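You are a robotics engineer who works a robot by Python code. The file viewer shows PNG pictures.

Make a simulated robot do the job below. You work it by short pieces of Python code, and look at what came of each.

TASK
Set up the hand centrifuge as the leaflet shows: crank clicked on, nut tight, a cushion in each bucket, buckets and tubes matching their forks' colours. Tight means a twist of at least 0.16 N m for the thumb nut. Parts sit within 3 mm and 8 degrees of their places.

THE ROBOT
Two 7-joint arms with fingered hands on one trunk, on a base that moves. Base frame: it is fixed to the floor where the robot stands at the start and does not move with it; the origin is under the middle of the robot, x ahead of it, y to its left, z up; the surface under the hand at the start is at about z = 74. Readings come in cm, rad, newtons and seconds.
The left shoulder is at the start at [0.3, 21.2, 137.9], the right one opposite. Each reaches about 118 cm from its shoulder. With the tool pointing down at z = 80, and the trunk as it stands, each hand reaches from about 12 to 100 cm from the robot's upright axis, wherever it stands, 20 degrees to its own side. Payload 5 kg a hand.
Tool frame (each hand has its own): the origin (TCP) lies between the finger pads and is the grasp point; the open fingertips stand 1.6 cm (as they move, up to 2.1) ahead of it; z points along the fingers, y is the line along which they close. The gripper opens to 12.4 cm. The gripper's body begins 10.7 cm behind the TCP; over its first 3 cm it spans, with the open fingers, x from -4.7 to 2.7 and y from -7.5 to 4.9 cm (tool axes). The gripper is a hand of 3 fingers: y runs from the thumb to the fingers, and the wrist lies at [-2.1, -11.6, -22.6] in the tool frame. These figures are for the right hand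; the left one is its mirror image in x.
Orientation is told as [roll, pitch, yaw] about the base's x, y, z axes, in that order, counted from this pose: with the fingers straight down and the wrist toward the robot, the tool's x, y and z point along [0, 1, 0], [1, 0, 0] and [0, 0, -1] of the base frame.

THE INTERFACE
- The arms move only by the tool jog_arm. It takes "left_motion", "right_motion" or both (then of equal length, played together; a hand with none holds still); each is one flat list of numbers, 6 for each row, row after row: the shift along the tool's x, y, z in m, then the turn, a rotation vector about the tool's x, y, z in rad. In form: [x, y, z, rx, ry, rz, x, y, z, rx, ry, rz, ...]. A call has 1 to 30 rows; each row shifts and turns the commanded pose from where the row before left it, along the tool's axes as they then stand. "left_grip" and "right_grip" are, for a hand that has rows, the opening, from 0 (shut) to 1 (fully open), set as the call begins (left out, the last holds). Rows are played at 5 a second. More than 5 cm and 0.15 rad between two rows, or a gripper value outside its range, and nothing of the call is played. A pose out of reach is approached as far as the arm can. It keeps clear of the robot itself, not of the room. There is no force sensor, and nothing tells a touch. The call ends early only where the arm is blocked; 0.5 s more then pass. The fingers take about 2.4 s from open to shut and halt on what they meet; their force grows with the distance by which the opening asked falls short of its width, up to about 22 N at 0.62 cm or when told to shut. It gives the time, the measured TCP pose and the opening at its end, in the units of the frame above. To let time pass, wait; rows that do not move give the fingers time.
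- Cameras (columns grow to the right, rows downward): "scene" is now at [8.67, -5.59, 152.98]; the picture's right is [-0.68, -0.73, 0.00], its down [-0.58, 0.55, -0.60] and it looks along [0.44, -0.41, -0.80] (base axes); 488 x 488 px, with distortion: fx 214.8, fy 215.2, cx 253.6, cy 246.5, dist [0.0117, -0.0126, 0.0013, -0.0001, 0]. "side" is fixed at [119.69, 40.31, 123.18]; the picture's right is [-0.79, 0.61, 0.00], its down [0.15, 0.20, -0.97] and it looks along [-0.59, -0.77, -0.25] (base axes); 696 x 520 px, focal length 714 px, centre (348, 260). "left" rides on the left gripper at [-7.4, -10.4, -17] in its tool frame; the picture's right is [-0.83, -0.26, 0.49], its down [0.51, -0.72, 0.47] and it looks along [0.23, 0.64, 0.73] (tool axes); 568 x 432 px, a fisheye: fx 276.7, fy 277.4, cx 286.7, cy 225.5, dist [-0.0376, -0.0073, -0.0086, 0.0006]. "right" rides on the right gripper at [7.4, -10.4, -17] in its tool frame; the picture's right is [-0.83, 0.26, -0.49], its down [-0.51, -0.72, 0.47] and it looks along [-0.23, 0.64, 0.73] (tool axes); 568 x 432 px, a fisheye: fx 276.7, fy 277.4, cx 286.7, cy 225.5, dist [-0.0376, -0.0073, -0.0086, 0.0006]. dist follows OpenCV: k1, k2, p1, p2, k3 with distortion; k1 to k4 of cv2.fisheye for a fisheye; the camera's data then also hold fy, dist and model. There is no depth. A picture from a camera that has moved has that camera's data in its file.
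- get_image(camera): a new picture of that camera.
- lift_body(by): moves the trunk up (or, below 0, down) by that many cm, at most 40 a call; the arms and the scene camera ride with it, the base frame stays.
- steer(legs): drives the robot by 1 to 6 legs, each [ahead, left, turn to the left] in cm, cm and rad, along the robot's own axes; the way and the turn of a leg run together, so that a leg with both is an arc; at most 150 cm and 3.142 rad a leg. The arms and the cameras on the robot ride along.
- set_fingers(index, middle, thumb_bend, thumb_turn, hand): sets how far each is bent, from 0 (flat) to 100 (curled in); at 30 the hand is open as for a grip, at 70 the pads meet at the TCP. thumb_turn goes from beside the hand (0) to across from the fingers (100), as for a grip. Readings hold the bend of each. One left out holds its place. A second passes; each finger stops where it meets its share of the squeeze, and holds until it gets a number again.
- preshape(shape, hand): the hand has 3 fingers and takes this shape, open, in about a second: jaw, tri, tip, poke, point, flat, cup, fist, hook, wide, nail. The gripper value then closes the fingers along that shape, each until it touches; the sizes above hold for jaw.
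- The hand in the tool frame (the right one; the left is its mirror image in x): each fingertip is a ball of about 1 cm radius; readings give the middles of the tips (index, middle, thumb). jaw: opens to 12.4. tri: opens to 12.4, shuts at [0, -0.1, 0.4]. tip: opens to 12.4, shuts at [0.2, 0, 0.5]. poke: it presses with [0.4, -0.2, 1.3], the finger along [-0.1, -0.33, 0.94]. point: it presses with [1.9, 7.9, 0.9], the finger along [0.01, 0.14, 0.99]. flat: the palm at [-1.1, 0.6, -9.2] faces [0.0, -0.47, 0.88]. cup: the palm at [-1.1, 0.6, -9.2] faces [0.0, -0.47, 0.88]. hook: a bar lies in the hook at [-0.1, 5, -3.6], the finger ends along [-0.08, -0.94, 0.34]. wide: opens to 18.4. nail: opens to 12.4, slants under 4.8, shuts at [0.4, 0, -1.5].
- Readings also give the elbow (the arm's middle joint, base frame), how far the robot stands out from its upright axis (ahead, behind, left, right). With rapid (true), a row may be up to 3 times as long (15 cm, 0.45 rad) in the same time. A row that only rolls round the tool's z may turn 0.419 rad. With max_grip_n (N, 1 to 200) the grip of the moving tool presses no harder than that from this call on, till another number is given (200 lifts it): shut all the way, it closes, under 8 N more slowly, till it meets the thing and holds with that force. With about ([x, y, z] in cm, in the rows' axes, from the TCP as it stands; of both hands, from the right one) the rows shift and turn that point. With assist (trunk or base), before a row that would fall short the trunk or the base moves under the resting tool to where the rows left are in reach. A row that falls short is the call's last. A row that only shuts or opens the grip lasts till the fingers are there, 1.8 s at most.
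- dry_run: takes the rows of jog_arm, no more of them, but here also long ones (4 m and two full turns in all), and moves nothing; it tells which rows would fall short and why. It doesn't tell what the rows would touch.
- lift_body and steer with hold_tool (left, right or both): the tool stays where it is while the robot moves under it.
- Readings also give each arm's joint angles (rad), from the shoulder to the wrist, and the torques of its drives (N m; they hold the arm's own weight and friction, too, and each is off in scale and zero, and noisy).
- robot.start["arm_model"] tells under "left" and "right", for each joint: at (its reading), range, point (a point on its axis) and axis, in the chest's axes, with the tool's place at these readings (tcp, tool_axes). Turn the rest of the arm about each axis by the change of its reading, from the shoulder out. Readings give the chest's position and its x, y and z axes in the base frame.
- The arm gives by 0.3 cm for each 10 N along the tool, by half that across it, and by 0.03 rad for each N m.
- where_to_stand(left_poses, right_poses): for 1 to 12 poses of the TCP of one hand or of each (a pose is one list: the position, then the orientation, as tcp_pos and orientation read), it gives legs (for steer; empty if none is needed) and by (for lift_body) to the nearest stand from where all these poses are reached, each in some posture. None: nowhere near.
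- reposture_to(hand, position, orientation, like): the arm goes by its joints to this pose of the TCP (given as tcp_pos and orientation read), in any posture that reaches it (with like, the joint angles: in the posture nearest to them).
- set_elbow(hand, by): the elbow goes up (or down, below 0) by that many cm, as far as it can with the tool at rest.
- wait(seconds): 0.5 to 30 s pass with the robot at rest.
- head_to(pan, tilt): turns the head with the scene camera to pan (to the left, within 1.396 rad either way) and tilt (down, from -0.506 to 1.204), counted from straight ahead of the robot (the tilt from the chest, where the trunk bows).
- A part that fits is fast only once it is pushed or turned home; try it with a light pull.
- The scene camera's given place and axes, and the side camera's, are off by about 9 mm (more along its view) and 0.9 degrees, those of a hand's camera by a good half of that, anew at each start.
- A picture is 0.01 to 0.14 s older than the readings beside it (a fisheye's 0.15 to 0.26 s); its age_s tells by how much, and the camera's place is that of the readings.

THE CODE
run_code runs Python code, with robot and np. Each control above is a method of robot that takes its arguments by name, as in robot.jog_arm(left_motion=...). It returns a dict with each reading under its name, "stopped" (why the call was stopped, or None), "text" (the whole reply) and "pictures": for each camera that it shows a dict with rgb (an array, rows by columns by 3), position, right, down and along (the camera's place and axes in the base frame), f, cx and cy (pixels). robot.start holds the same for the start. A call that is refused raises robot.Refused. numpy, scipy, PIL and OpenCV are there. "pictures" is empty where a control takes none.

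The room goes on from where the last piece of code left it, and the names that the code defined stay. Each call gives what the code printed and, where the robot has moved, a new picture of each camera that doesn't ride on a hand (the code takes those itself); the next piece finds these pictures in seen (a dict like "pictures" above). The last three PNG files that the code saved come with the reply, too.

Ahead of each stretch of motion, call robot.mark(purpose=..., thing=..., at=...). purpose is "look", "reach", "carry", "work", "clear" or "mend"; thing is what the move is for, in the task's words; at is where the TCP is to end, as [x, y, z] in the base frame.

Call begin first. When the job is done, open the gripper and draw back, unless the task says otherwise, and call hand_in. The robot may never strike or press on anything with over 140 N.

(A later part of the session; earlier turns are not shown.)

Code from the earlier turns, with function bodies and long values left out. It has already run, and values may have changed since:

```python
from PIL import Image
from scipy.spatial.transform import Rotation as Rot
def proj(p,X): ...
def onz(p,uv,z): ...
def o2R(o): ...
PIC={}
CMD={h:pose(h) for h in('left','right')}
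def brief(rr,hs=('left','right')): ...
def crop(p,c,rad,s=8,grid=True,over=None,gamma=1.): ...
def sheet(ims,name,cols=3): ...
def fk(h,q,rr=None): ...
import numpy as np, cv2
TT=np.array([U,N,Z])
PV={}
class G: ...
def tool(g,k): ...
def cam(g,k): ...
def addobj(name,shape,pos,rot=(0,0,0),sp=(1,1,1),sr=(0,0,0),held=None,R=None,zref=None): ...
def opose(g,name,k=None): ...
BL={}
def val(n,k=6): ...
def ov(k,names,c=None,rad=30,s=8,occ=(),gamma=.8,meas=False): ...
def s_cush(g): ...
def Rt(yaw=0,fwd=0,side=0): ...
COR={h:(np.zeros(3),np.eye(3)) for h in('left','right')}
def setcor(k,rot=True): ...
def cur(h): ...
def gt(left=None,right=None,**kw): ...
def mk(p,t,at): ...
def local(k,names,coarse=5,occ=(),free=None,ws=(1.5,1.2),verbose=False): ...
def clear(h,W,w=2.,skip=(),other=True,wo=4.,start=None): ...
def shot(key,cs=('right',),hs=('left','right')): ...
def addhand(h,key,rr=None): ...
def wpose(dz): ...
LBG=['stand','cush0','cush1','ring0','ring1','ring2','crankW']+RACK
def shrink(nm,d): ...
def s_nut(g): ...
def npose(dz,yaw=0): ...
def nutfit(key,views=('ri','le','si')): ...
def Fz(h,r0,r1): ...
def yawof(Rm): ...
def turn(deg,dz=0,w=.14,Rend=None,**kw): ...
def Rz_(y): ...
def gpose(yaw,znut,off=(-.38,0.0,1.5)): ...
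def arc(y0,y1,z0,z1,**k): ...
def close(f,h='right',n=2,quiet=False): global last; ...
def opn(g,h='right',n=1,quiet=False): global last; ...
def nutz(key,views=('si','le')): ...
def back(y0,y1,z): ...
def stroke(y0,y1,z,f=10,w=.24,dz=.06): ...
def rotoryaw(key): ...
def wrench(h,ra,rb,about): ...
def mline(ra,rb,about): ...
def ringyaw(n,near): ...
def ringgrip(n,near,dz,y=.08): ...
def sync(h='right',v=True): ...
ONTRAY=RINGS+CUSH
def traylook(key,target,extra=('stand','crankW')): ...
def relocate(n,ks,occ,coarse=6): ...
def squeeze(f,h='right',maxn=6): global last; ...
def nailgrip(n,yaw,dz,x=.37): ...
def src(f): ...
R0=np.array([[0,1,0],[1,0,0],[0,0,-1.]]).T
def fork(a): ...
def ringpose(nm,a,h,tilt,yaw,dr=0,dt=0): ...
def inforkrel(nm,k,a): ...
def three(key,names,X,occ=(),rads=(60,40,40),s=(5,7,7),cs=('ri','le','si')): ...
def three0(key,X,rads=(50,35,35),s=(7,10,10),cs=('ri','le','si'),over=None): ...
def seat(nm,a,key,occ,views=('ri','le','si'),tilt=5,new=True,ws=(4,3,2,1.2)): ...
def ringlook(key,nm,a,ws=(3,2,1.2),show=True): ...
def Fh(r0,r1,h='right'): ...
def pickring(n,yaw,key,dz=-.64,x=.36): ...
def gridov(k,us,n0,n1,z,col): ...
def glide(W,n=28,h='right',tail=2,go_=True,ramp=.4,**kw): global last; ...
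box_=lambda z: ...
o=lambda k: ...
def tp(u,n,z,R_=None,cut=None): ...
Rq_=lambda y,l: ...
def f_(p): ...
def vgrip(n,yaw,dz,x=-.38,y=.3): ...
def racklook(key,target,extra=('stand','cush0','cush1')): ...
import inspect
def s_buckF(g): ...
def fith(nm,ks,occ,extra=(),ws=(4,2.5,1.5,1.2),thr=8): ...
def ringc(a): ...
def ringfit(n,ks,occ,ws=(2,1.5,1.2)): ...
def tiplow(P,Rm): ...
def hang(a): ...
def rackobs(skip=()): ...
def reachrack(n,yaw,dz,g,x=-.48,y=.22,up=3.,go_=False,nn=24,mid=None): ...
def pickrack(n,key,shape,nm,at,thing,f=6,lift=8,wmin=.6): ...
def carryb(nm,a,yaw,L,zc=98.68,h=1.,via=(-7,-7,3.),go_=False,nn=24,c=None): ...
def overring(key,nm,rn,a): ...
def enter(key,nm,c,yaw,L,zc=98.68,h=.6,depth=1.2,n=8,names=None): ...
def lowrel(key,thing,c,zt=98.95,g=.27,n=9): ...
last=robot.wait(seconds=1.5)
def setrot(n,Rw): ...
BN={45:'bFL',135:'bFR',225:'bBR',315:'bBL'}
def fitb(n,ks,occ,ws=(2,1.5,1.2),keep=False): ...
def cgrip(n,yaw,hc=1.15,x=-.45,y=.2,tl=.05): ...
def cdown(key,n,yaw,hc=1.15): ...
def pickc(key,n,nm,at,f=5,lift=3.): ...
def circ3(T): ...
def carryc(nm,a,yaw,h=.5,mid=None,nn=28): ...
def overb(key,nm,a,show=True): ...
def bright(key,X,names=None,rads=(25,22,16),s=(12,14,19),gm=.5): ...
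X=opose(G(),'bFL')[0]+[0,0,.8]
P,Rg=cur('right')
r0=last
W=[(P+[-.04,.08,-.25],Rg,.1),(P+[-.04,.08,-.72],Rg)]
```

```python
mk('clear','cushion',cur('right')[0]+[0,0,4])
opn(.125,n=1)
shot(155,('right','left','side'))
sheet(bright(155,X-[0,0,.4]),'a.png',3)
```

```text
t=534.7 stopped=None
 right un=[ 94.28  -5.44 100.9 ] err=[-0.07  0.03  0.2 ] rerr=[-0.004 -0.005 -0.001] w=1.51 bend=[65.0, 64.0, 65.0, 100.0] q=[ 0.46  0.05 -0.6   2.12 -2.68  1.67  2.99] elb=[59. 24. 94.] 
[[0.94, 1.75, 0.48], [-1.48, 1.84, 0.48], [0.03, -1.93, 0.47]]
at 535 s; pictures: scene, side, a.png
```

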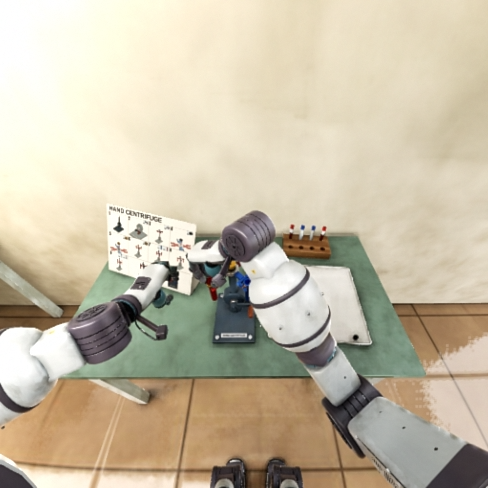

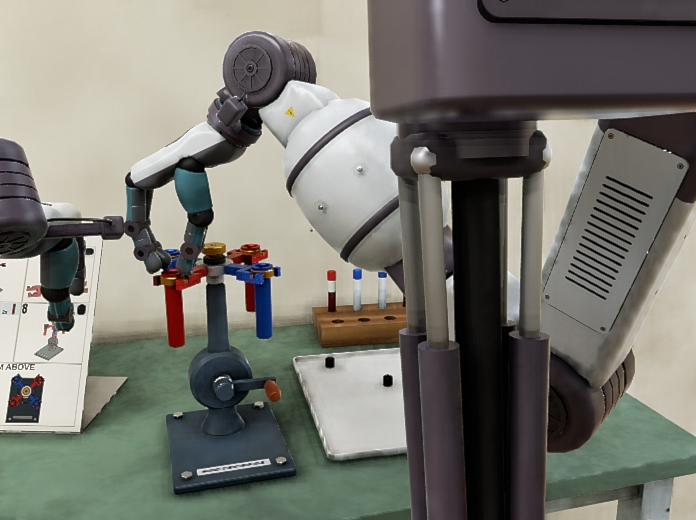

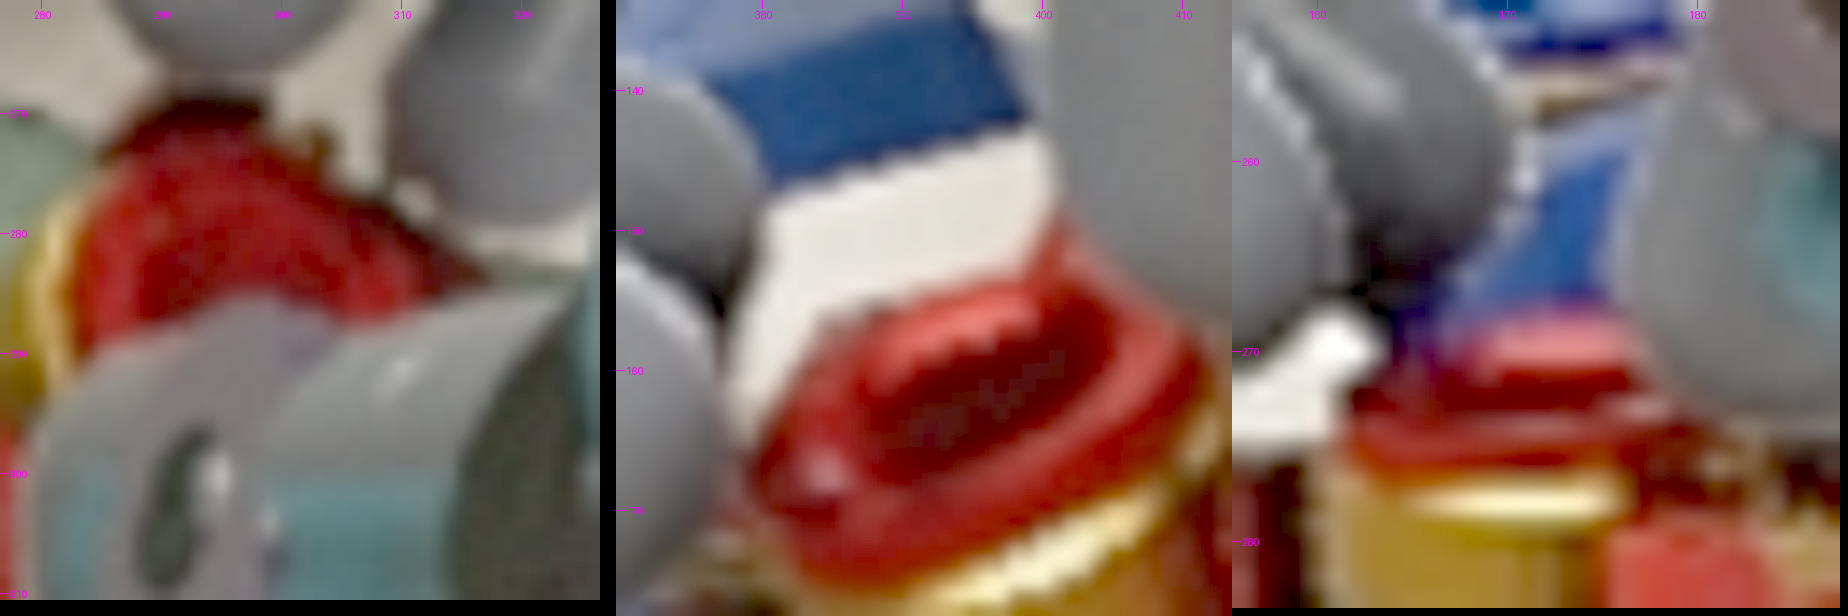

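```python
sync('right')
def dryw(W,label=''):
    P,Rm=CMD['right'];rows=[]
    for w in W:
        Pn,Rn=TT.T@(np.array(w[0],float)-COR['right'][0]),TT.T@COR['right'][1].T@w[1]
        rows.append(np.r_[Rm.T@(Pn-P)/100,Rot.from_matrix(Rm.T@Rn).as_rotvec()]);P,Rm=Pn,Rn
    t=robot.dry_run(right_motion=[float(x) for x in np.ravel(rows)])['text'];print(label,t.split('\n')[0][:170]);return t
COR['right']=(np.array([0,-.05,-.03]),np.eye(3))
P,Rc=cur('right')
for yaw in(65,80):
  Pg,Rg=cgrip('cush3',yaw)
  for y2 in(45,30,15):
    W=[(P+[0,0,4],Rc),(np.array([72,-1,105.]),Rt(yaw)),(Pg+[4,0,14],Rg),(Pg,Rg),(Pg+[0,0,2],Rg),(Pg+[6,-3,3],Rt(y2)),(np.array([68,-4,104.]),Rt(45)),(np.array([83.5,-5.5,104]),Rt(55)),(np.array([83.5,-5.5,101]),Rt(55)),(np.array([83.5,-5.5,106]),Rt(35)),(np.array([60,-40,92.]),Rt(28))]
    t=dryw(W,(yaw,y2))
print(t)
```

```text
sync [-0.01 -0.02  0.02] [ 0. -0. -0.] 0.11
(65, 45) right hand would fall short: row 10, 11 (row 10: joint 5, 7 at its end (1 is at the shoulder); short by 1.2 cm and 0.087 rad; another posture of the arm reaches the last 
(65, 30) right hand would fall short: row 10, 11 (row 10: joint 5, 7 at its end (1 is at the shoulder); short by 1.3 cm and 0.087 rad; another posture of the arm reaches the last 
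(65, 15) right hand would fall short: row 10, 11 (row 10: joint 5, 7 at its end (1 is at the shoulder); short by 1.3 cm and 0.087 rad; another posture of the arm reaches the last 
(80, 45) right hand would fall short: row 10, 11 (row 10: joint 5, 7 at its end (1 is at the shoulder); short by 1.3 cm and 0.087 rad; another posture of the arm reaches the last 
(80, 30) right hand would fall short: row 10, 11 (row 10: joint 5, 7 at its end (1 is at the shoulder); short by 1.2 cm and 0.087 rad; another posture of the arm reaches the last 
(80, 15) right hand would fall short: row 10, 11 (row 10: joint 5, 7 at its end (1 is at the shoulder); short by 1.3 cm and 0.087 rad; another posture of the arm reaches the last 
right hand would fall short: row 10, 11 (row 10: joint 5, 7 at its end (1 is at the shoulder); short by 1.3 cm and 0.087 rad; another posture of the arm reaches the last pose; with assist the robot looks for a place from which the rows are in reach)
right fingertips at the last pose, as now bent (base frame): [[42.5, -60.6, 91.5], [40.1, -60.9, 91.5], [41.2, -57.1, 91.6]]
at 535 s; pictures: scene, side
```

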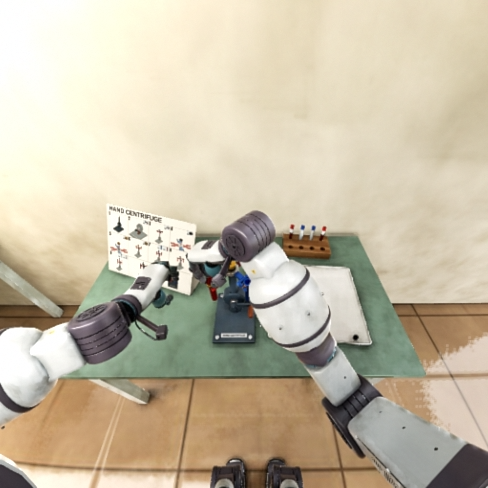

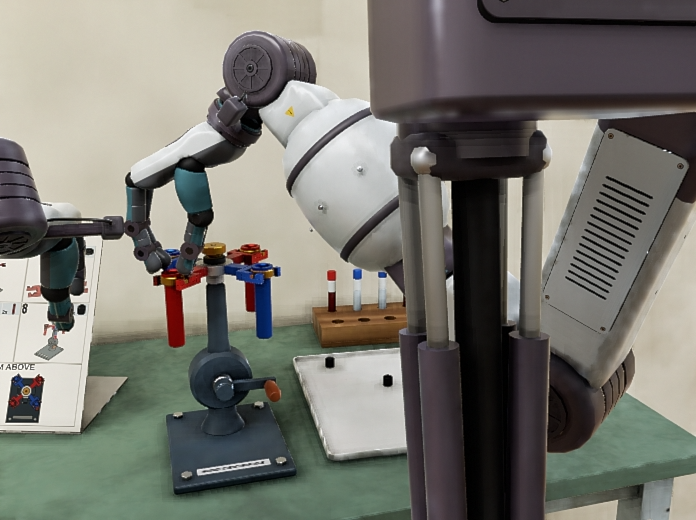

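```python
from scipy.optimize import least_squares
def fkt(q):
    P,Rm,pts,ax=fk('right',q,last);return TT@P,TT@Rm,np.array(pts)@TT.T
def ik(P,Rm,q0,wq=(.02,.02,.02,.0,0,0,0)):
    f=lambda q:np.r_[fkt(q)[0]-P,30*Rot.from_matrix(fkt(q)[1]@Rm.T).as_rotvec(),np.array(wq)*(q-q0)]
    return least_squares(f,np.array(q0,float)).x
qn=np.array(last['right_joint angles']);print(fkt(qn)[0],fkt(qn)[2].round(0))
for yaw in(-50,45,62,70,80):
    for dz in(0,8):
        Pg,Rg=cgrip('cush3',yaw)
        o=[]
        for q0 in([1.28,1.03,-2.05,2.08,.15,-.49,1.09],[1.69,.8,-2.5,1.93,.3,-.1,.75],[.9,1.1,-1.6,2.1,0,-.8,1.2]):
            q=ik(Pg+[0,0,dz],Rg,q0);o.append((q.round(2).tolist(),fkt(q)[2][3].round().tolist()))
        print(yaw,dz,*o,sep='\n   ')
```

```text
[ 94.448  -5.288 100.629] [[ 68.  43. 138.]
 [ 60.  43. 138.]
 [ 59.  38. 124.]
 [ 59.  24.  94.]
 [ 67.  15. 101.]
 [ 83.  -0. 123.]
 [ 86.  -2. 118.]]
-50
   0
   ([1.23, 1.03, -2.09, 2.11, 0.27, -1.49, 2.44], [20.0, 19.0, 124.0])
   ([1.59, 0.82, -2.58, 2.11, 0.39, -1.39, 2.74], [26.0, 9.0, 132.0])
   ([0.86, 1.09, -1.64, 2.11, 0.18, -1.53, 2.24], [19.0, 26.0, 119.0])
-50
   8
   ([1.32, 1.13, -2.04, 2.26, 0.34, -1.57, 2.35], [18.0, 22.0, 128.0])
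   ([1.73, 0.93, -2.56, 2.26, 0.44, -1.45, 2.63], [22.0, 13.0, 136.0])
   ([0.92, 1.17, -1.58, 2.26, 0.26, -1.62, 2.18], [17.0, 27.0, 123.0])
45
   0
   ([1.27, 1.32, -2.09, 1.94, 0.45, -0.12, 0.63], [14.0, 30.0, 130.0])
   ([1.71, 1.17, -2.66, 1.94, -0.92, -0.19, 2.15], [16.0, 23.0, 135.0])
   ([0.87, 1.35, -1.63, 1.94, 0.92, -0.19, 0.09], [14.0, 34.0, 128.0])
45
   8
   ([1.35, 1.45, -2.01, 2.08, 1.02, -0.24, 0.07], [13.0, 35.0, 133.0])
   ([1.81, 1.38, -2.53, 2.08, 0.77, -0.17, 0.38], [13.0, 32.0, 136.0])
   ([0.93, 1.46, -1.57, 2.08, 1.09, -0.29, -0.03], [12.0, 36.0, 132.0])
62
   0
   ([1.29, 1.3, -2.07, 1.86, -1.01, 0.22, 1.9], [14.0, 29.0, 130.0])
   ([1.72, 1.15, -2.64, 1.86, 0.38, 0.14, 0.64], [17.0, 22.0, 135.0])
   ([0.9, 1.32, -1.6, 1.86, -1.26, 0.32, 2.08], [14.0, 32.0, 127.0])
62
   8
   ([1.37, 1.42, -1.99, 2.0, -1.28, 0.35, 2.2], [13.0, 33.0, 133.0])
   ([1.83, 1.34, -2.53, 2.0, -1.06, 0.24, 2.04], [13.0, 30.0, 137.0])
   ([0.96, 1.43, -1.54, 2.0, -1.36, 0.42, 2.24], [13.0, 35.0, 131.0])
70
   0
   ([1.3, 1.28, -2.06, 1.82, -0.89, 0.33, 1.68], [15.0, 28.0, 130.0])
   ([1.72, 1.13, -2.63, 1.82, -0.0, 0.23, 0.93], [17.0, 21.0, 136.0])
   ([0.91, 1.31, -1.59, 1.82, -1.13, 0.43, 1.85], [14.0, 32.0, 127.0])
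70
   8
   ([1.38, 1.39, -1.99, 1.96, -1.12, 0.45, 1.95], [13.0, 32.0, 133.0])
   ([1.84, 1.31, -2.53, 1.96, -0.86, 0.33, 1.76], [14.0, 29.0, 137.0])
   ([0.97, 1.41, -1.53, 1.96, -1.22, 0.52, 2.01], [13.0, 34.0, 131.0])
80
   0
   ([1.31, 1.25, -2.05, 1.78, -0.84, 0.47, 1.52], [15.0, 27.0, 130.0])
   ([1.72, 1.09, -2.62, 1.78, -0.2, 0.35, 1.01], [18.0, 19.0, 136.0])
   ([0.93, 1.28, -1.58, 1.78, -1.07, 0.58, 1.67], [15.0, 31.0, 126.0])
80
   8
   ([1.39, 1.36, -1.98, 1.91, 2.12, -0.58, -1.4], [13.0, 31.0, 133.0])
   ([1.84, 1.27, -2.53, 1.91, 2.4, -0.45, -1.6], [15.0, 26.0, 138.0])
   ([0.99, 1.38, -1.52, 1.91, -1.13, 0.65, 1.81], [13.0, 33.0, 130.0])
at 535 s; pictures: none, as the robot has not moved
```

```python
ks=[k[0] for k in BL if k[1]=='cush3'];print(ks)
g=G();X=opose(g,'cush3')[0];c=[]
for k in PIC:
    if k[:2]=='ri' and ('T'+k+'.0') in PV:
        try:
            ck=cam(g,k);uv=proj(ck,X[None])[0];d=X-ck['position']
            if 20<uv[0]<548 and 20<uv[1]<412 and d@ck['along']>0.3*np.linalg.norm(d): c.append((round(float(np.linalg.norm(d)),1),k,uv.round().tolist()))
        except Exception as ex: pass
c.sort();print(c[:30])
sel=[x[1] for x in c if x[2][0]<270 or x[2][1]>345][:6]
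sheet([ov(k,['cush3'],c=proj(cam(g,k),X[None])[0],rad=40,s=7) for k in sel],'a.png',3)
```

```text
['ri0', 'ri1', 'ri3', 'si0', 'ri19', 'ri20']
[(18.2, 'ri20', [134.0, 293.0]), (21.0, 'ri21', [135.0, 303.0]), (22.0, 'ri19', [133.0, 305.0]), (38.0, 'ri3', [155.0, 398.0]), (41.4, 'ri10', [52.0, 25.0]), (41.6, 'ri14', [53.0, 25.0]), (42.1, 'ri9', [42.0, 44.0]), (42.4, 'ri8', [38.0, 52.0]), (57.8, 'ri52', [32.0, 185.0]), (57.9, 'ri53', [30.0, 185.0]), (59.7, 'ri1', [104.0, 275.0]), (63.3, 'ri57', [138.0, 132.0]), (67.2, 'ri0', [47.0, 227.0]), (67.5, 'ri42', [217.0, 135.0]), (67.5, 'ri45', [217.0, 136.0]), (68.3, 'ri51', [243.0, 143.0]), (68.4, 'ri55', [243.0, 143.0]), (68.4, 'ri56', [243.0, 143.0]), (68.6, 'ri46', [241.0, 144.0]), (68.6, 'ri48', [242.0, 144.0]), (68.6, 'ri49', [242.0, 145.0]), (68.6, 'ri50', [243.0, 144.0]), (68.7, 'ri47', [242.0, 145.0]), (69.7, 'ri54', [403.0, 372.0]), (72.3, 'ri40', [369.0, 303.0])]
at 535 s; pictures: a.png
```

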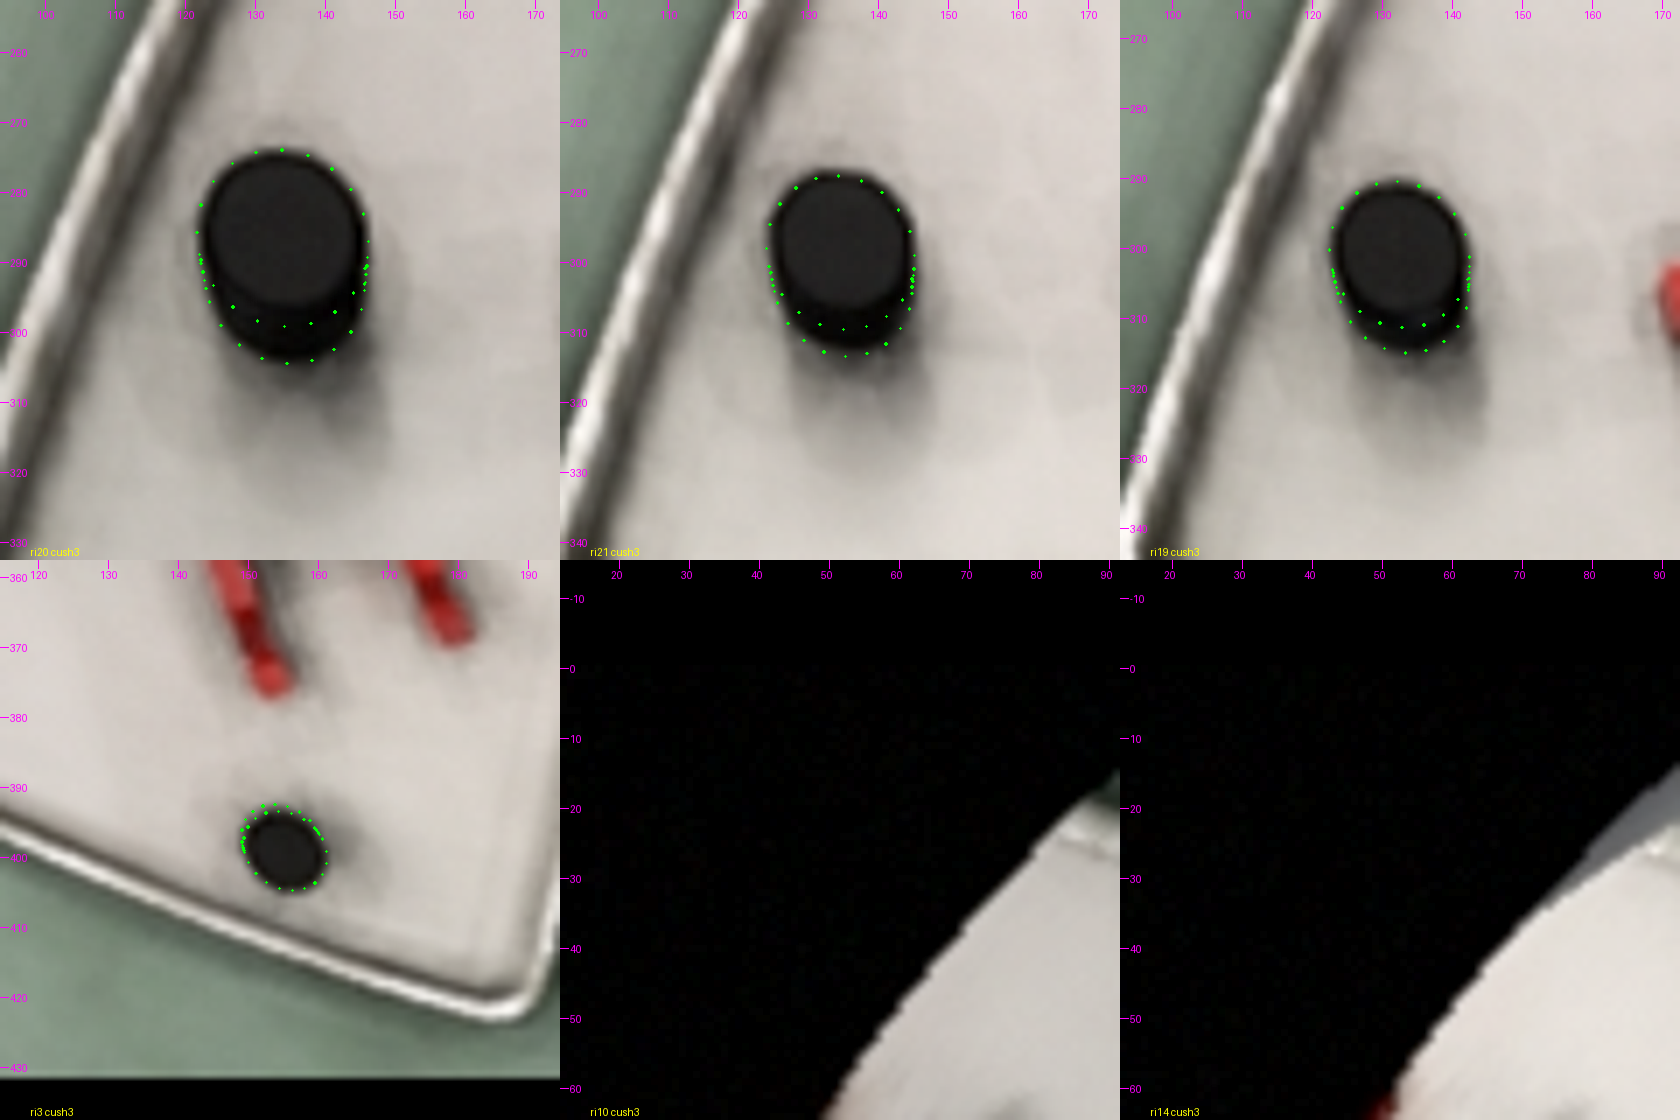

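```python
c20=cam(g,'ri20');print(c20['position'].round(1))
for lab,z,pts in(('foot of wall',74.5,((124.5,256),(113.5,282),(103.5,310),(98,330))),('top inner',75.3,((117.5,255),(106.5,281),(96.5,308))),('top outer',75.3,((114,254),(103,279),(94,304)))):
    print(lab,np.array([onz(c20,np.array(q,float),z)[0][:2] for q in pts]).round(2).tolist())
c3=cam(g,'ri3');print([onz(c3,np.array(q,float),75.3)[0].round(2) for q in((190,415),(193,405),(150,411),(120,397))])
To=np.array([[.8,1.85,.47],[-1.55,1.9,.48],[.03,-2.05,.35]]);Tc=np.array([[.92,.85,.5],[-1.68,1.17,.5],[.05,-1.42,.4]])
nr=np.array([.075,.997,0])
for yaw in(-75,-70,-65,-60,-55,62,66,70,74,78):
    Pg,Rg=cgrip('cush3',yaw);print(yaw,((Pg+To@Rg.T-X)@nr).round(2),((Pg+Tc@Rg.T-X)@nr).round(2))
```

```text
[41.2 -0.9 92. ]
foot of wall [[47.8, 2.13], [45.83, 2.25], [43.84, 2.34], [42.47, 2.36]]
top inner [[47.38, 2.46], [45.51, 2.57], [43.66, 2.67]]
top outer [[47.35, 2.71], [45.53, 2.83], [43.83, 2.9]]
[array([40.89,  1.71, 75.3 ]), array([40.7 ,  0.15, 75.3 ]), array([46.1 ,  2.69, 75.3 ]), array([50.23,  2.19, 75.3 ])]
-75 [-1.73  0.48  0.29] [-1.51  0.84  0.06]
-70 [-1.82  0.3   0.49] [-1.52  0.72  0.21]
-65 [-1.9   0.13  0.68] [-1.51  0.6   0.36]
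-60 [-1.96 -0.05  0.87] [-1.5   0.47  0.5 ]
-55 [-2.01 -0.23  1.05] [-1.47  0.33  0.64]
62 [ 0.48 -1.69  1.34] [ 0.99 -1.52  1.11]
66 [ 0.62 -1.61  1.21] [ 1.07 -1.49  1.02]
70 [ 0.76 -1.52  1.07] [ 1.14 -1.45  0.92]
74 [ 0.89 -1.42  0.93] [ 1.21 -1.4   0.82]
78 [ 1.02 -1.32  0.78] [ 1.27 -1.35  0.71]
at 535 s; pictures: none, as the robot has not moved
```

```python
Pg,Rg=cgrip('cush3',-66)
P,Rc=cur('right')
W=[(P+[0,0,5],Rc,2.5),(np.array([76,-3,106.]),Rt(60),6),(np.array([57,-2,103.]),Rt(60))]
clear('right',W[1:],w=2,start=W[0][:2]);glide(W,n=18,go_=False)
qs=ik(*W[-1][:2],qn);print(qs.round(2))
for q0 in([1.23,1.03,-2.09,2.11,.27,-1.49,2.44],[.86,1.09,-1.64,2.11,.18,-1.53,2.24]):
  for dz in(10,16):
    qe=ik(Pg+[0,0,dz],Rg,q0);print(qe.round(2),fkt(qe)[2][3].round())
    print([fkt(qs+(qe-qs)*s)[0].round().tolist() for s in np.linspace(0,1,9)])
```

```text
{'column': (4.4, 5, [89.0, -5.0, 106.0]), 'rotor': (5.3, 5, [92.0, -5.0, 106.0]), 'hang': (4.9, 10, [94.0, -6.0, 106.0]), 'other': (6.2, 1, [94.0, -6.0, 106.0])}
max step [3.604 0.012] every row is in reach
[ 0.25  0.39  0.15  2.28 -2.1   1.9   2.59]
[ 1.35  1.07 -2.    2.25  0.55 -1.72  2.55] [ 19.  19. 128.]
[[57.0, -2.0, 103.0], [73.0, -4.0, 112.0], [85.0, -0.0, 122.0], [91.0, 2.0, 129.0], [93.0, -1.0, 130.0], [91.0, -9.0, 123.0], [83.0, -15.0, 108.0], [66.0, -12.0, 93.0], [46.0, 0.0, 86.0]]
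[ 1.42  1.13 -1.94  2.34  0.62 -1.79  2.5 ] [ 18.  21. 130.]
[[57.0, -2.0, 103.0], [73.0, -4.0, 113.0], [85.0, 0.0, 124.0], [90.0, 3.0, 132.0], [92.0, -1.0, 134.0], [90.0, -9.0, 128.0], [82.0, -15.0, 114.0], [65.0, -12.0, 99.0], [46.0, 0.0, 92.0]]
[ 0.96  1.11 -1.55  2.25  0.44 -1.81  2.38] [ 18.  25. 122.]
[[57.0, -2.0, 103.0], [71.0, -5.0, 111.0], [81.0, -3.0, 121.0], [86.0, -2.0, 128.0], [86.0, -7.0, 130.0], [83.0, -14.0, 124.0], [76.0, -18.0, 109.0], [62.0, -13.0, 94.0], [46.0, 0.0, 86.0]]
[ 1.02  1.15 -1.49  2.34  0.52 -1.89  2.34] [ 17.  25. 124.]
[[57.0, -2.0, 103.0], [71.0, -5.0, 112.0], [81.0, -2.0, 123.0], [85.0, -2.0, 131.0], [85.0, -6.0, 134.0], [82.0, -14.0, 128.0], [75.0, -18.0, 115.0], [62.0, -13.0, 100.0], [46.0, 0.0, 92.0]]
at 535 s; pictures: scene, side
```

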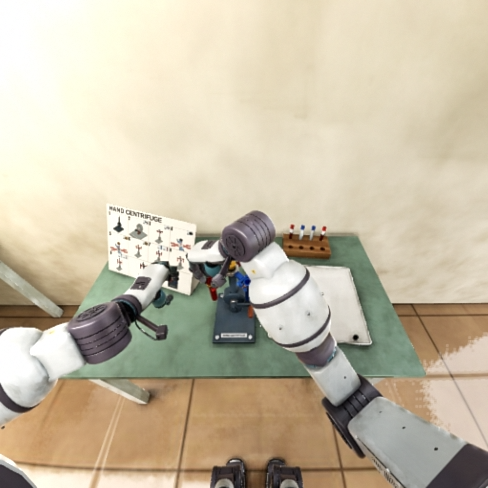

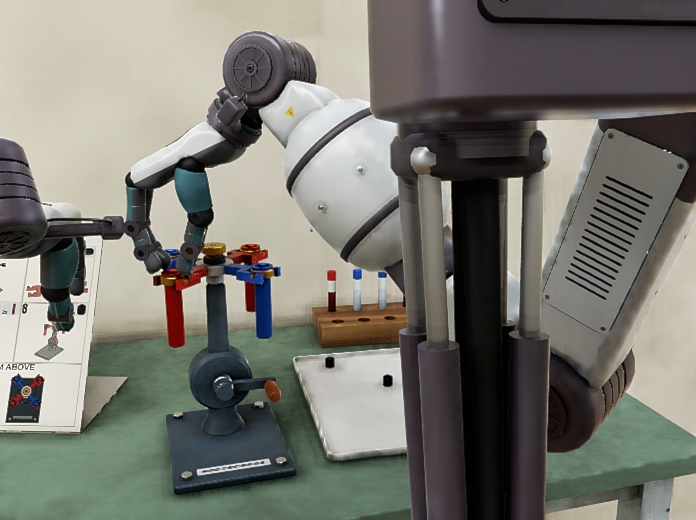

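```python
W=[(P+[0,0,5],Rc,2.5),(np.array([74,-2,106.]),Rt(66),8),(np.array([47,-1,97.]),Rt(70))]
clear('right',W[1:],w=2,start=W[0][:2]);glide(W,n=22,go_=False)
mk('reach','cushion',Pg)
glide(W,n=22,tail=2,rg=.165)
qs=np.array(last['right_joint angles'])
for yaw,q0 in((-66,[1.23,1.03,-2.09,2.11,.27,-1.49,2.44]),(-66,[.86,1.09,-1.64,2.11,.18,-1.53,2.24]),(10,[1.25,1.2,-2.0,2.1,.4,-.6,1.2]),(10,[.8,1.2,-1.4,2.1,.4,-.6,1.])):
    P2,R2=cgrip('cush3',yaw);qe=ik(P2+[0,0,12],R2,q0);print(yaw,qe.round(2),fkt(qe)[2][3].round())
    print([fkt(qs+(qe-qs)*s)[0].round().tolist() for s in np.linspace(0,1,9)])
```

```text
{'column': (4.6, 5, [89.0, -5.0, 106.0]), 'rotor': (5.3, 5, [92.0, -5.0, 106.0]), 'hang': (4.9, 10, [94.0, -6.0, 106.0]), 'other': (6.2, 1, [94.0, -6.0, 106.0])}
max step [3.751 0.026] every row is in reach
t=539.9 stopped=None
 right un=[46.98 -0.86 96.99] err=[-0.02  0.09 -0.04] rerr=[-0.005  0.002 -0.003] w=1.94 bend=[64.0, 63.0, 64.0, 100.0] q=[ 0.08  0.65  0.2   2.12 -1.84  1.68  2.3 ] elb=[ 30.  41. 101.] 
-66 [ 1.37  1.09 -1.98  2.28  0.57 -1.75  2.54] [ 19.  20. 129.]
[[47.0, -1.0, 97.0], [64.0, -6.0, 106.0], [76.0, -6.0, 115.0], [82.0, -7.0, 122.0], [85.0, -11.0, 123.0], [83.0, -15.0, 117.0], [76.0, -17.0, 105.0], [62.0, -12.0, 93.0], [46.0, 0.0, 88.0]]
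-66 [ 0.98  1.12 -1.53  2.28  0.46 -1.84  2.37] [ 18.  25. 123.]
[[47.0, -1.0, 97.0], [62.0, -6.0, 105.0], [72.0, -8.0, 114.0], [77.0, -10.0, 122.0], [78.0, -15.0, 123.0], [75.0, -19.0, 117.0], [68.0, -19.0, 105.0], [58.0, -13.0, 94.0], [46.0, 0.0, 88.0]]
10 [ 1.3   1.47 -1.96  2.29  0.17 -0.7   1.35] [ 12.  36. 134.]
[[47.0, -1.0, 97.0], [60.0, -4.0, 103.0], [70.0, -4.0, 108.0], [76.0, -2.0, 111.0], [78.0, -3.0, 112.0], [76.0, -5.0, 109.0], [69.0, -7.0, 104.0], [59.0, -6.0, 96.0], [46.0, 1.0, 88.0]]
10 [ 0.78  1.48 -1.41  2.29  0.21 -0.71  1.27] [ 12.  38. 132.]
[[47.0, -1.0, 97.0], [58.0, -4.0, 102.0], [66.0, -4.0, 107.0], [72.0, -3.0, 110.0], [74.0, -4.0, 112.0], [72.0, -7.0, 110.0], [67.0, -8.0, 104.0], [58.0, -7.0, 96.0], [46.0, 1.0, 88.0]]
at 540 s; pictures: scene, side
```

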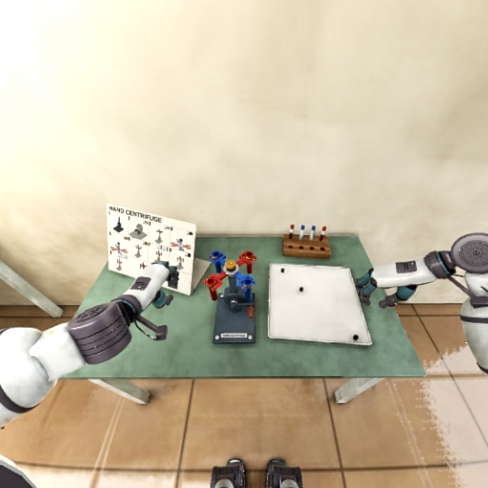

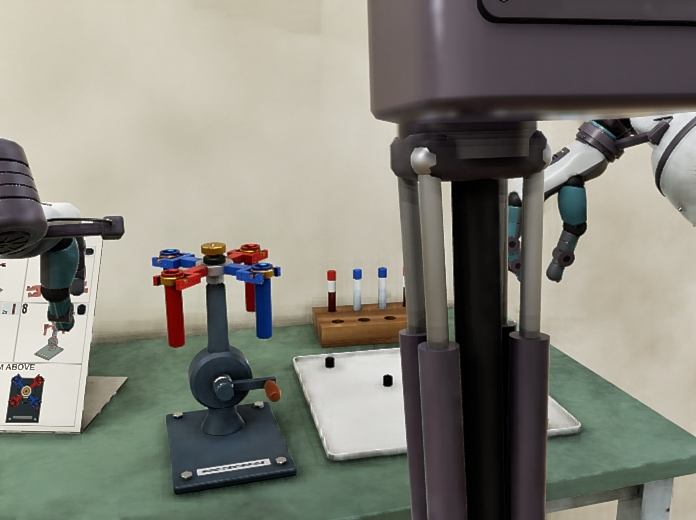

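```python
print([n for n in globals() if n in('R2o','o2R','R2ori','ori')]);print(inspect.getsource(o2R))
def R2o_(Rm):
    o=Rot.from_matrix(Rm@R0.T).as_euler('xyz');assert np.abs(o2R(o)-Rm).max()<1e-6;return [float(x) for x in o]
Pt,Rt_=TT.T@(Pg+[0,0,11]-COR['right'][0]),TT.T@Rg
try:
    last=robot.reposture_to(hand='right',position=[float(x) for x in Pt],orientation=R2o_(Rt_),like=[1.3,1.09,-1.9,2.27,.54,-1.76,2.5])
    CMD['right']=(Pt,Rt_);brief(last,('right',));sync('right')
except robot.Refused as ex: print('refused',ex)
```

```text
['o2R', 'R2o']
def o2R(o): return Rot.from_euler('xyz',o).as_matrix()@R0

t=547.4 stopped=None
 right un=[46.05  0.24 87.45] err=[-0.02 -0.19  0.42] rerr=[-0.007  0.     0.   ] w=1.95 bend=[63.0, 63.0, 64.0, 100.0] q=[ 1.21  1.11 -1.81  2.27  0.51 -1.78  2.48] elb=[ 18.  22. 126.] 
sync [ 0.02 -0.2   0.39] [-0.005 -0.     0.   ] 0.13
at 547 s; pictures: scene, side
```

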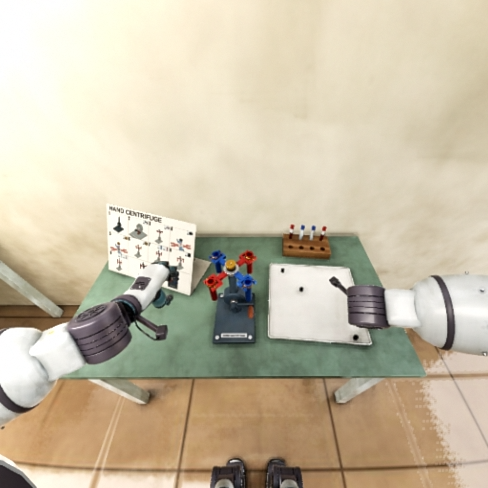

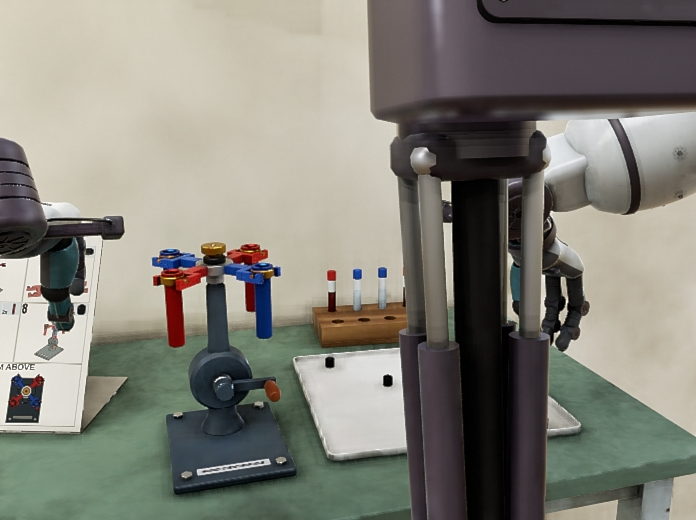

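```python
W=[(Pg+[0,0,1.9],Rg)];glide(W+[(Pg,Rg)],n=9,go_=False)
glide(W,n=9,tail=3)
shot(156,('right','left','side'))
H=traylook(156,'cush3',extra=());print(last['right_fingertips'])
g=G();X=opose(g,'cush3')[0];P,Rm=tool(g,'ri156');print('in tool',(Rm.T@(X+[0,0,1.15]-P)).round(2),(P-Pg).round(2))
sheet([ov('ri156',['cush3'],c=proj(cam(G(),'ri156'),X[None])[0],rad=45,s=8,occ=[H]),Image.fromarray(PIC['ri156']['rgb'])],'a.png',3)
```

```text
max step [1.958 0.001] every row is in reach
t=550.6 stopped=None
 right un=[46.15  0.57 77.9 ] err=[ 0.07  0.14 -0.03] rerr=[-0.005 -0.     0.   ] w=1.95 bend=[63.0, 63.0, 64.0, 100.0] q=[ 1.11  1.02 -1.87  2.1   0.42 -1.67  2.54] elb=[ 21.  20. 122.] 
cush3 [45.697  0.697  0.     0.     0.     0.   ] T [-0.065 -0.116  0.051 -0.002 -0.001 -0.002]
[[0.9, 1.99, 0.54], [-1.63, 2.01, 0.59], [-0.01, -2.24, 0.37]]
in tool [-0.41  0.11  2.32] [-0.    0.05  1.94]
at 551 s; pictures: scene, side, a.png
```

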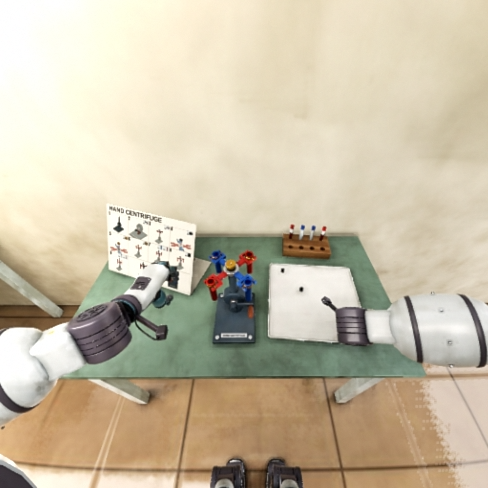

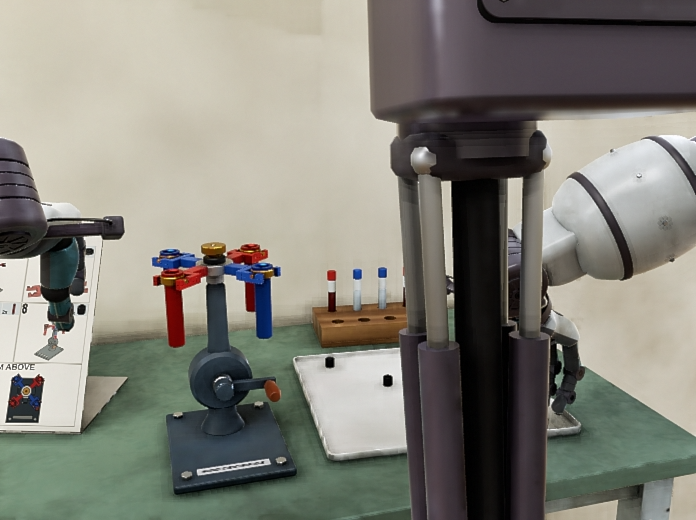

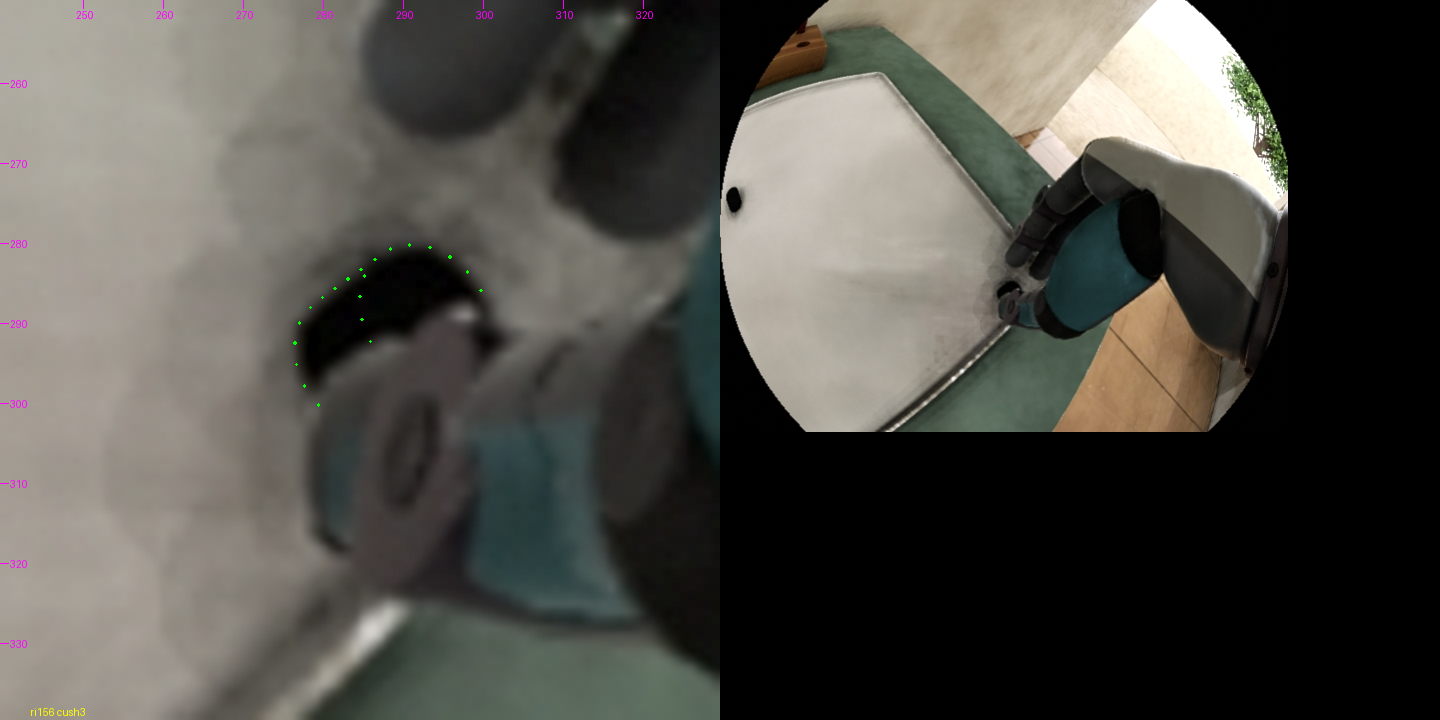

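```python
def cdown(key,n,yaw,hc=1.17,off=(0,0,0),extra=('stand','crankW')):
    setcor('ri%d'%(key-1));Pg,Rg=cgrip(n,yaw,hc=hc);Pg=Pg+off;r0=last
    T=np.array(last['right_fingertips']);print('tips at',(Pg+T@Rg.T).round(2).tolist())
    glide([(Pg+[0,0,1.0],Rg,.4),(Pg,Rg)],n=6,tail=2);print(Fh(r0,last).round(1))
    shot(key,('right','left','side'));H=traylook(key,n,extra=extra)
    g=G();X=opose(g,n)[0];P,Rm=tool(g,'ri%d'%key);T=np.array(last['right_fingertips'])
    print('in tool',(Rm.T@(X+[0,0,hc]-P)).round(2),'tips above floor',((P+T@Rm.T)[:,2]-X[2]).round(2))
    sheet([ov(c+str(key),[n],c=proj(cam(G(),c+str(key)),X[None]+[0,0,1])[0],rad=r_,s=s_,occ=[H]) for c,r_,s_ in(('ri',40,8),('le',26,12),('si',26,12))],'a.png',3)
cdown(157,'cush3',-68,off=(0,-.06,0),extra=())
```

```text
cor right [-0.005  0.001  0.007] [-0.007 -0.    -0.001]
tips at [[44.54, -1.29, 75.58], [43.57, 1.05, 75.53], [48.12, 1.14, 75.54]]
t=552.2 stopped=None
 right un=[46.13  0.3  76.17] err=[0.05 0.   0.16] rerr=[-0.006 -0.003  0.002] w=1.97 bend=[63.0, 63.0, 64.0, 100.0] q=[ 1.08  1.   -1.86  2.06  0.43 -1.66  2.56] elb=[ 21.  20. 121.] 
[-1.3  0.  -4.2]
cush3 [45.697  0.697  0.     0.     0.     0.   ] T [-0.019  0.014  0.009 -0.     0.    -0.   ]
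in tool [-0.44  0.28  0.48] tips above floor [1.19 1.14 1.13]
at 552 s; pictures: scene, side, a.png
```

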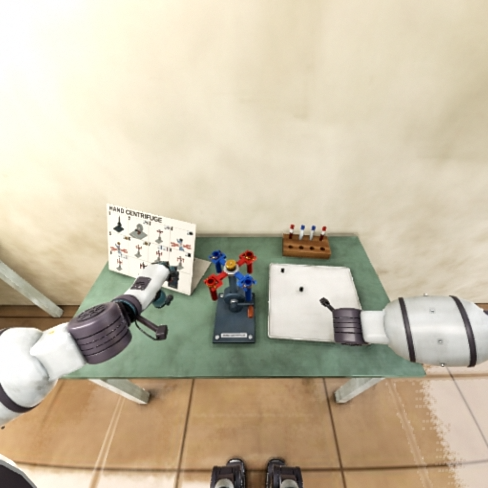

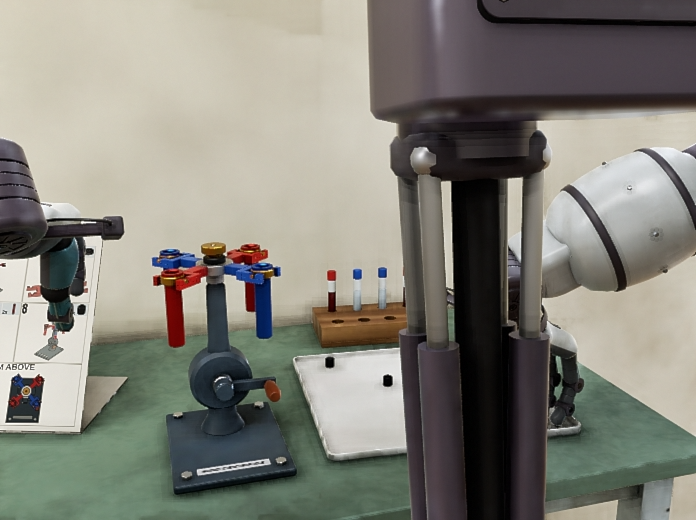

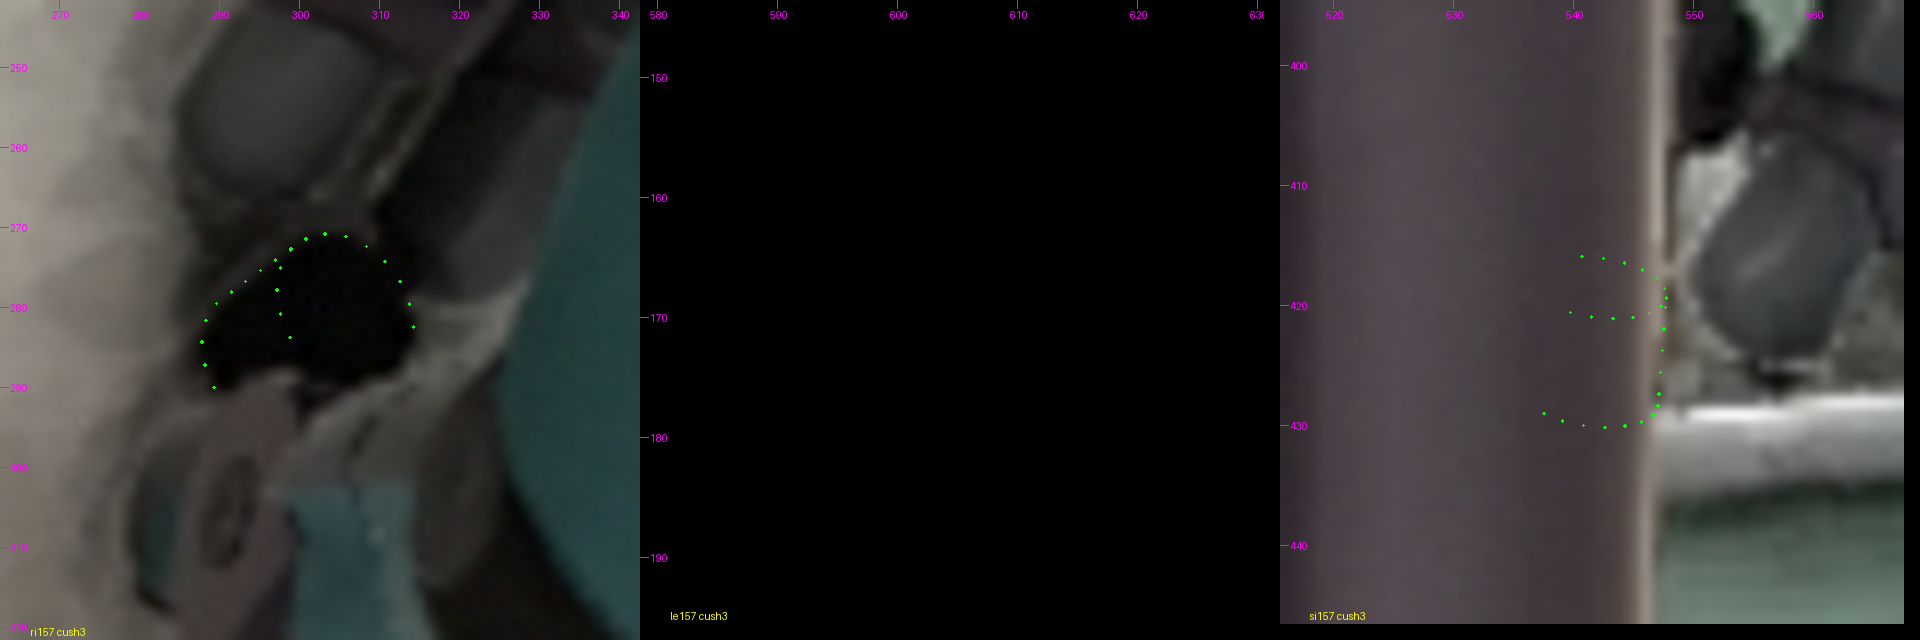

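```python
def pickc(key,n,nm,at,f=5,to=(0,0,3.)):
    g=G();P,Rm=tool(g,'ri%d'%(key-1));a,b=opose(g,n)
    squeeze(f);shot(key,('right','side'));sync('right');c,r_=circ3(last['right_fingertips']);print('circle',c,r_)
    ims=[crop(PIC['ri%d'%key],(303,282),30,10,gamma=.6)]
    if 1.52<r_<1.75 and abs(c[0]+.5)<.3:
        mk('carry','cushion',at);ONTRAY.remove(n)
        if n in LBG: LBG.remove(n)
        P1,Rg=cur('right');glide([(P1+[0,0,1.5],Rg,1.),(P1+to,Rg)],n=7,tail=2);c,r_=circ3(last['right_fingertips']);print(last['right_fingertips'],c,r_)
        shot(key+1,('right','left','side'));H=addhand('right',key+1)
        z=(Rm.T@(a-P))[2];addobj(nm,s_cush,[c[0]+.02,c[1]-.0,z],sp=(.1,.1,.08),sr=(.05,.05,0),held='right',R=Rm.T@b);print(val(nm))
        X=opose(G(),nm,'ri%d'%(key+1))[0]+[0,0,.7]
        ims+=[crop(PIC['ri%d'%(key+1)],(303,282),30,10,gamma=.6),ov('ri%d'%(key+1),[nm],c=(303,282),rad=30,s=10,gamma=.6)]+three(key+1,[nm],X,rads=(25,25),s=(12,12),cs=('le','si'))
    sheet(ims,'a.png',3)
pickc(158,'cush3','hc3',[83.4,-5.5,100.9])
```

```text
squeeze [0.33, 0.33] 554.3 [[0.87, 1.07, 0.54], [-1.54, 1.31, 0.6], [-0.03, -1.38, 0.41]]
sync [ 0.01  0.06 -0.01] [-0. -0. -0.] 0.11
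circle [-0.44  0.16] 1.59
t=556.2 stopped=None
 right un=[46.04  0.34 78.99] err=[-0.04 -0.01 -0.01] rerr=[-0.003 -0.     0.003] w=0.20 bend=[68.0, 68.0, 69.0, 100.0] q=[ 1.12  1.02 -1.85  2.11  0.46 -1.7   2.55] elb=[ 21.  20. 122.] 
[[0.8, 1.02, 0.59], [-1.54, 1.31, 0.6], [-0.03, -1.38, 0.41]] [-0.5   0.13] 1.58
[-0.48   0.13   1.651  0.     0.     0.   ]
at 556 s; pictures: scene, side, a.png
```

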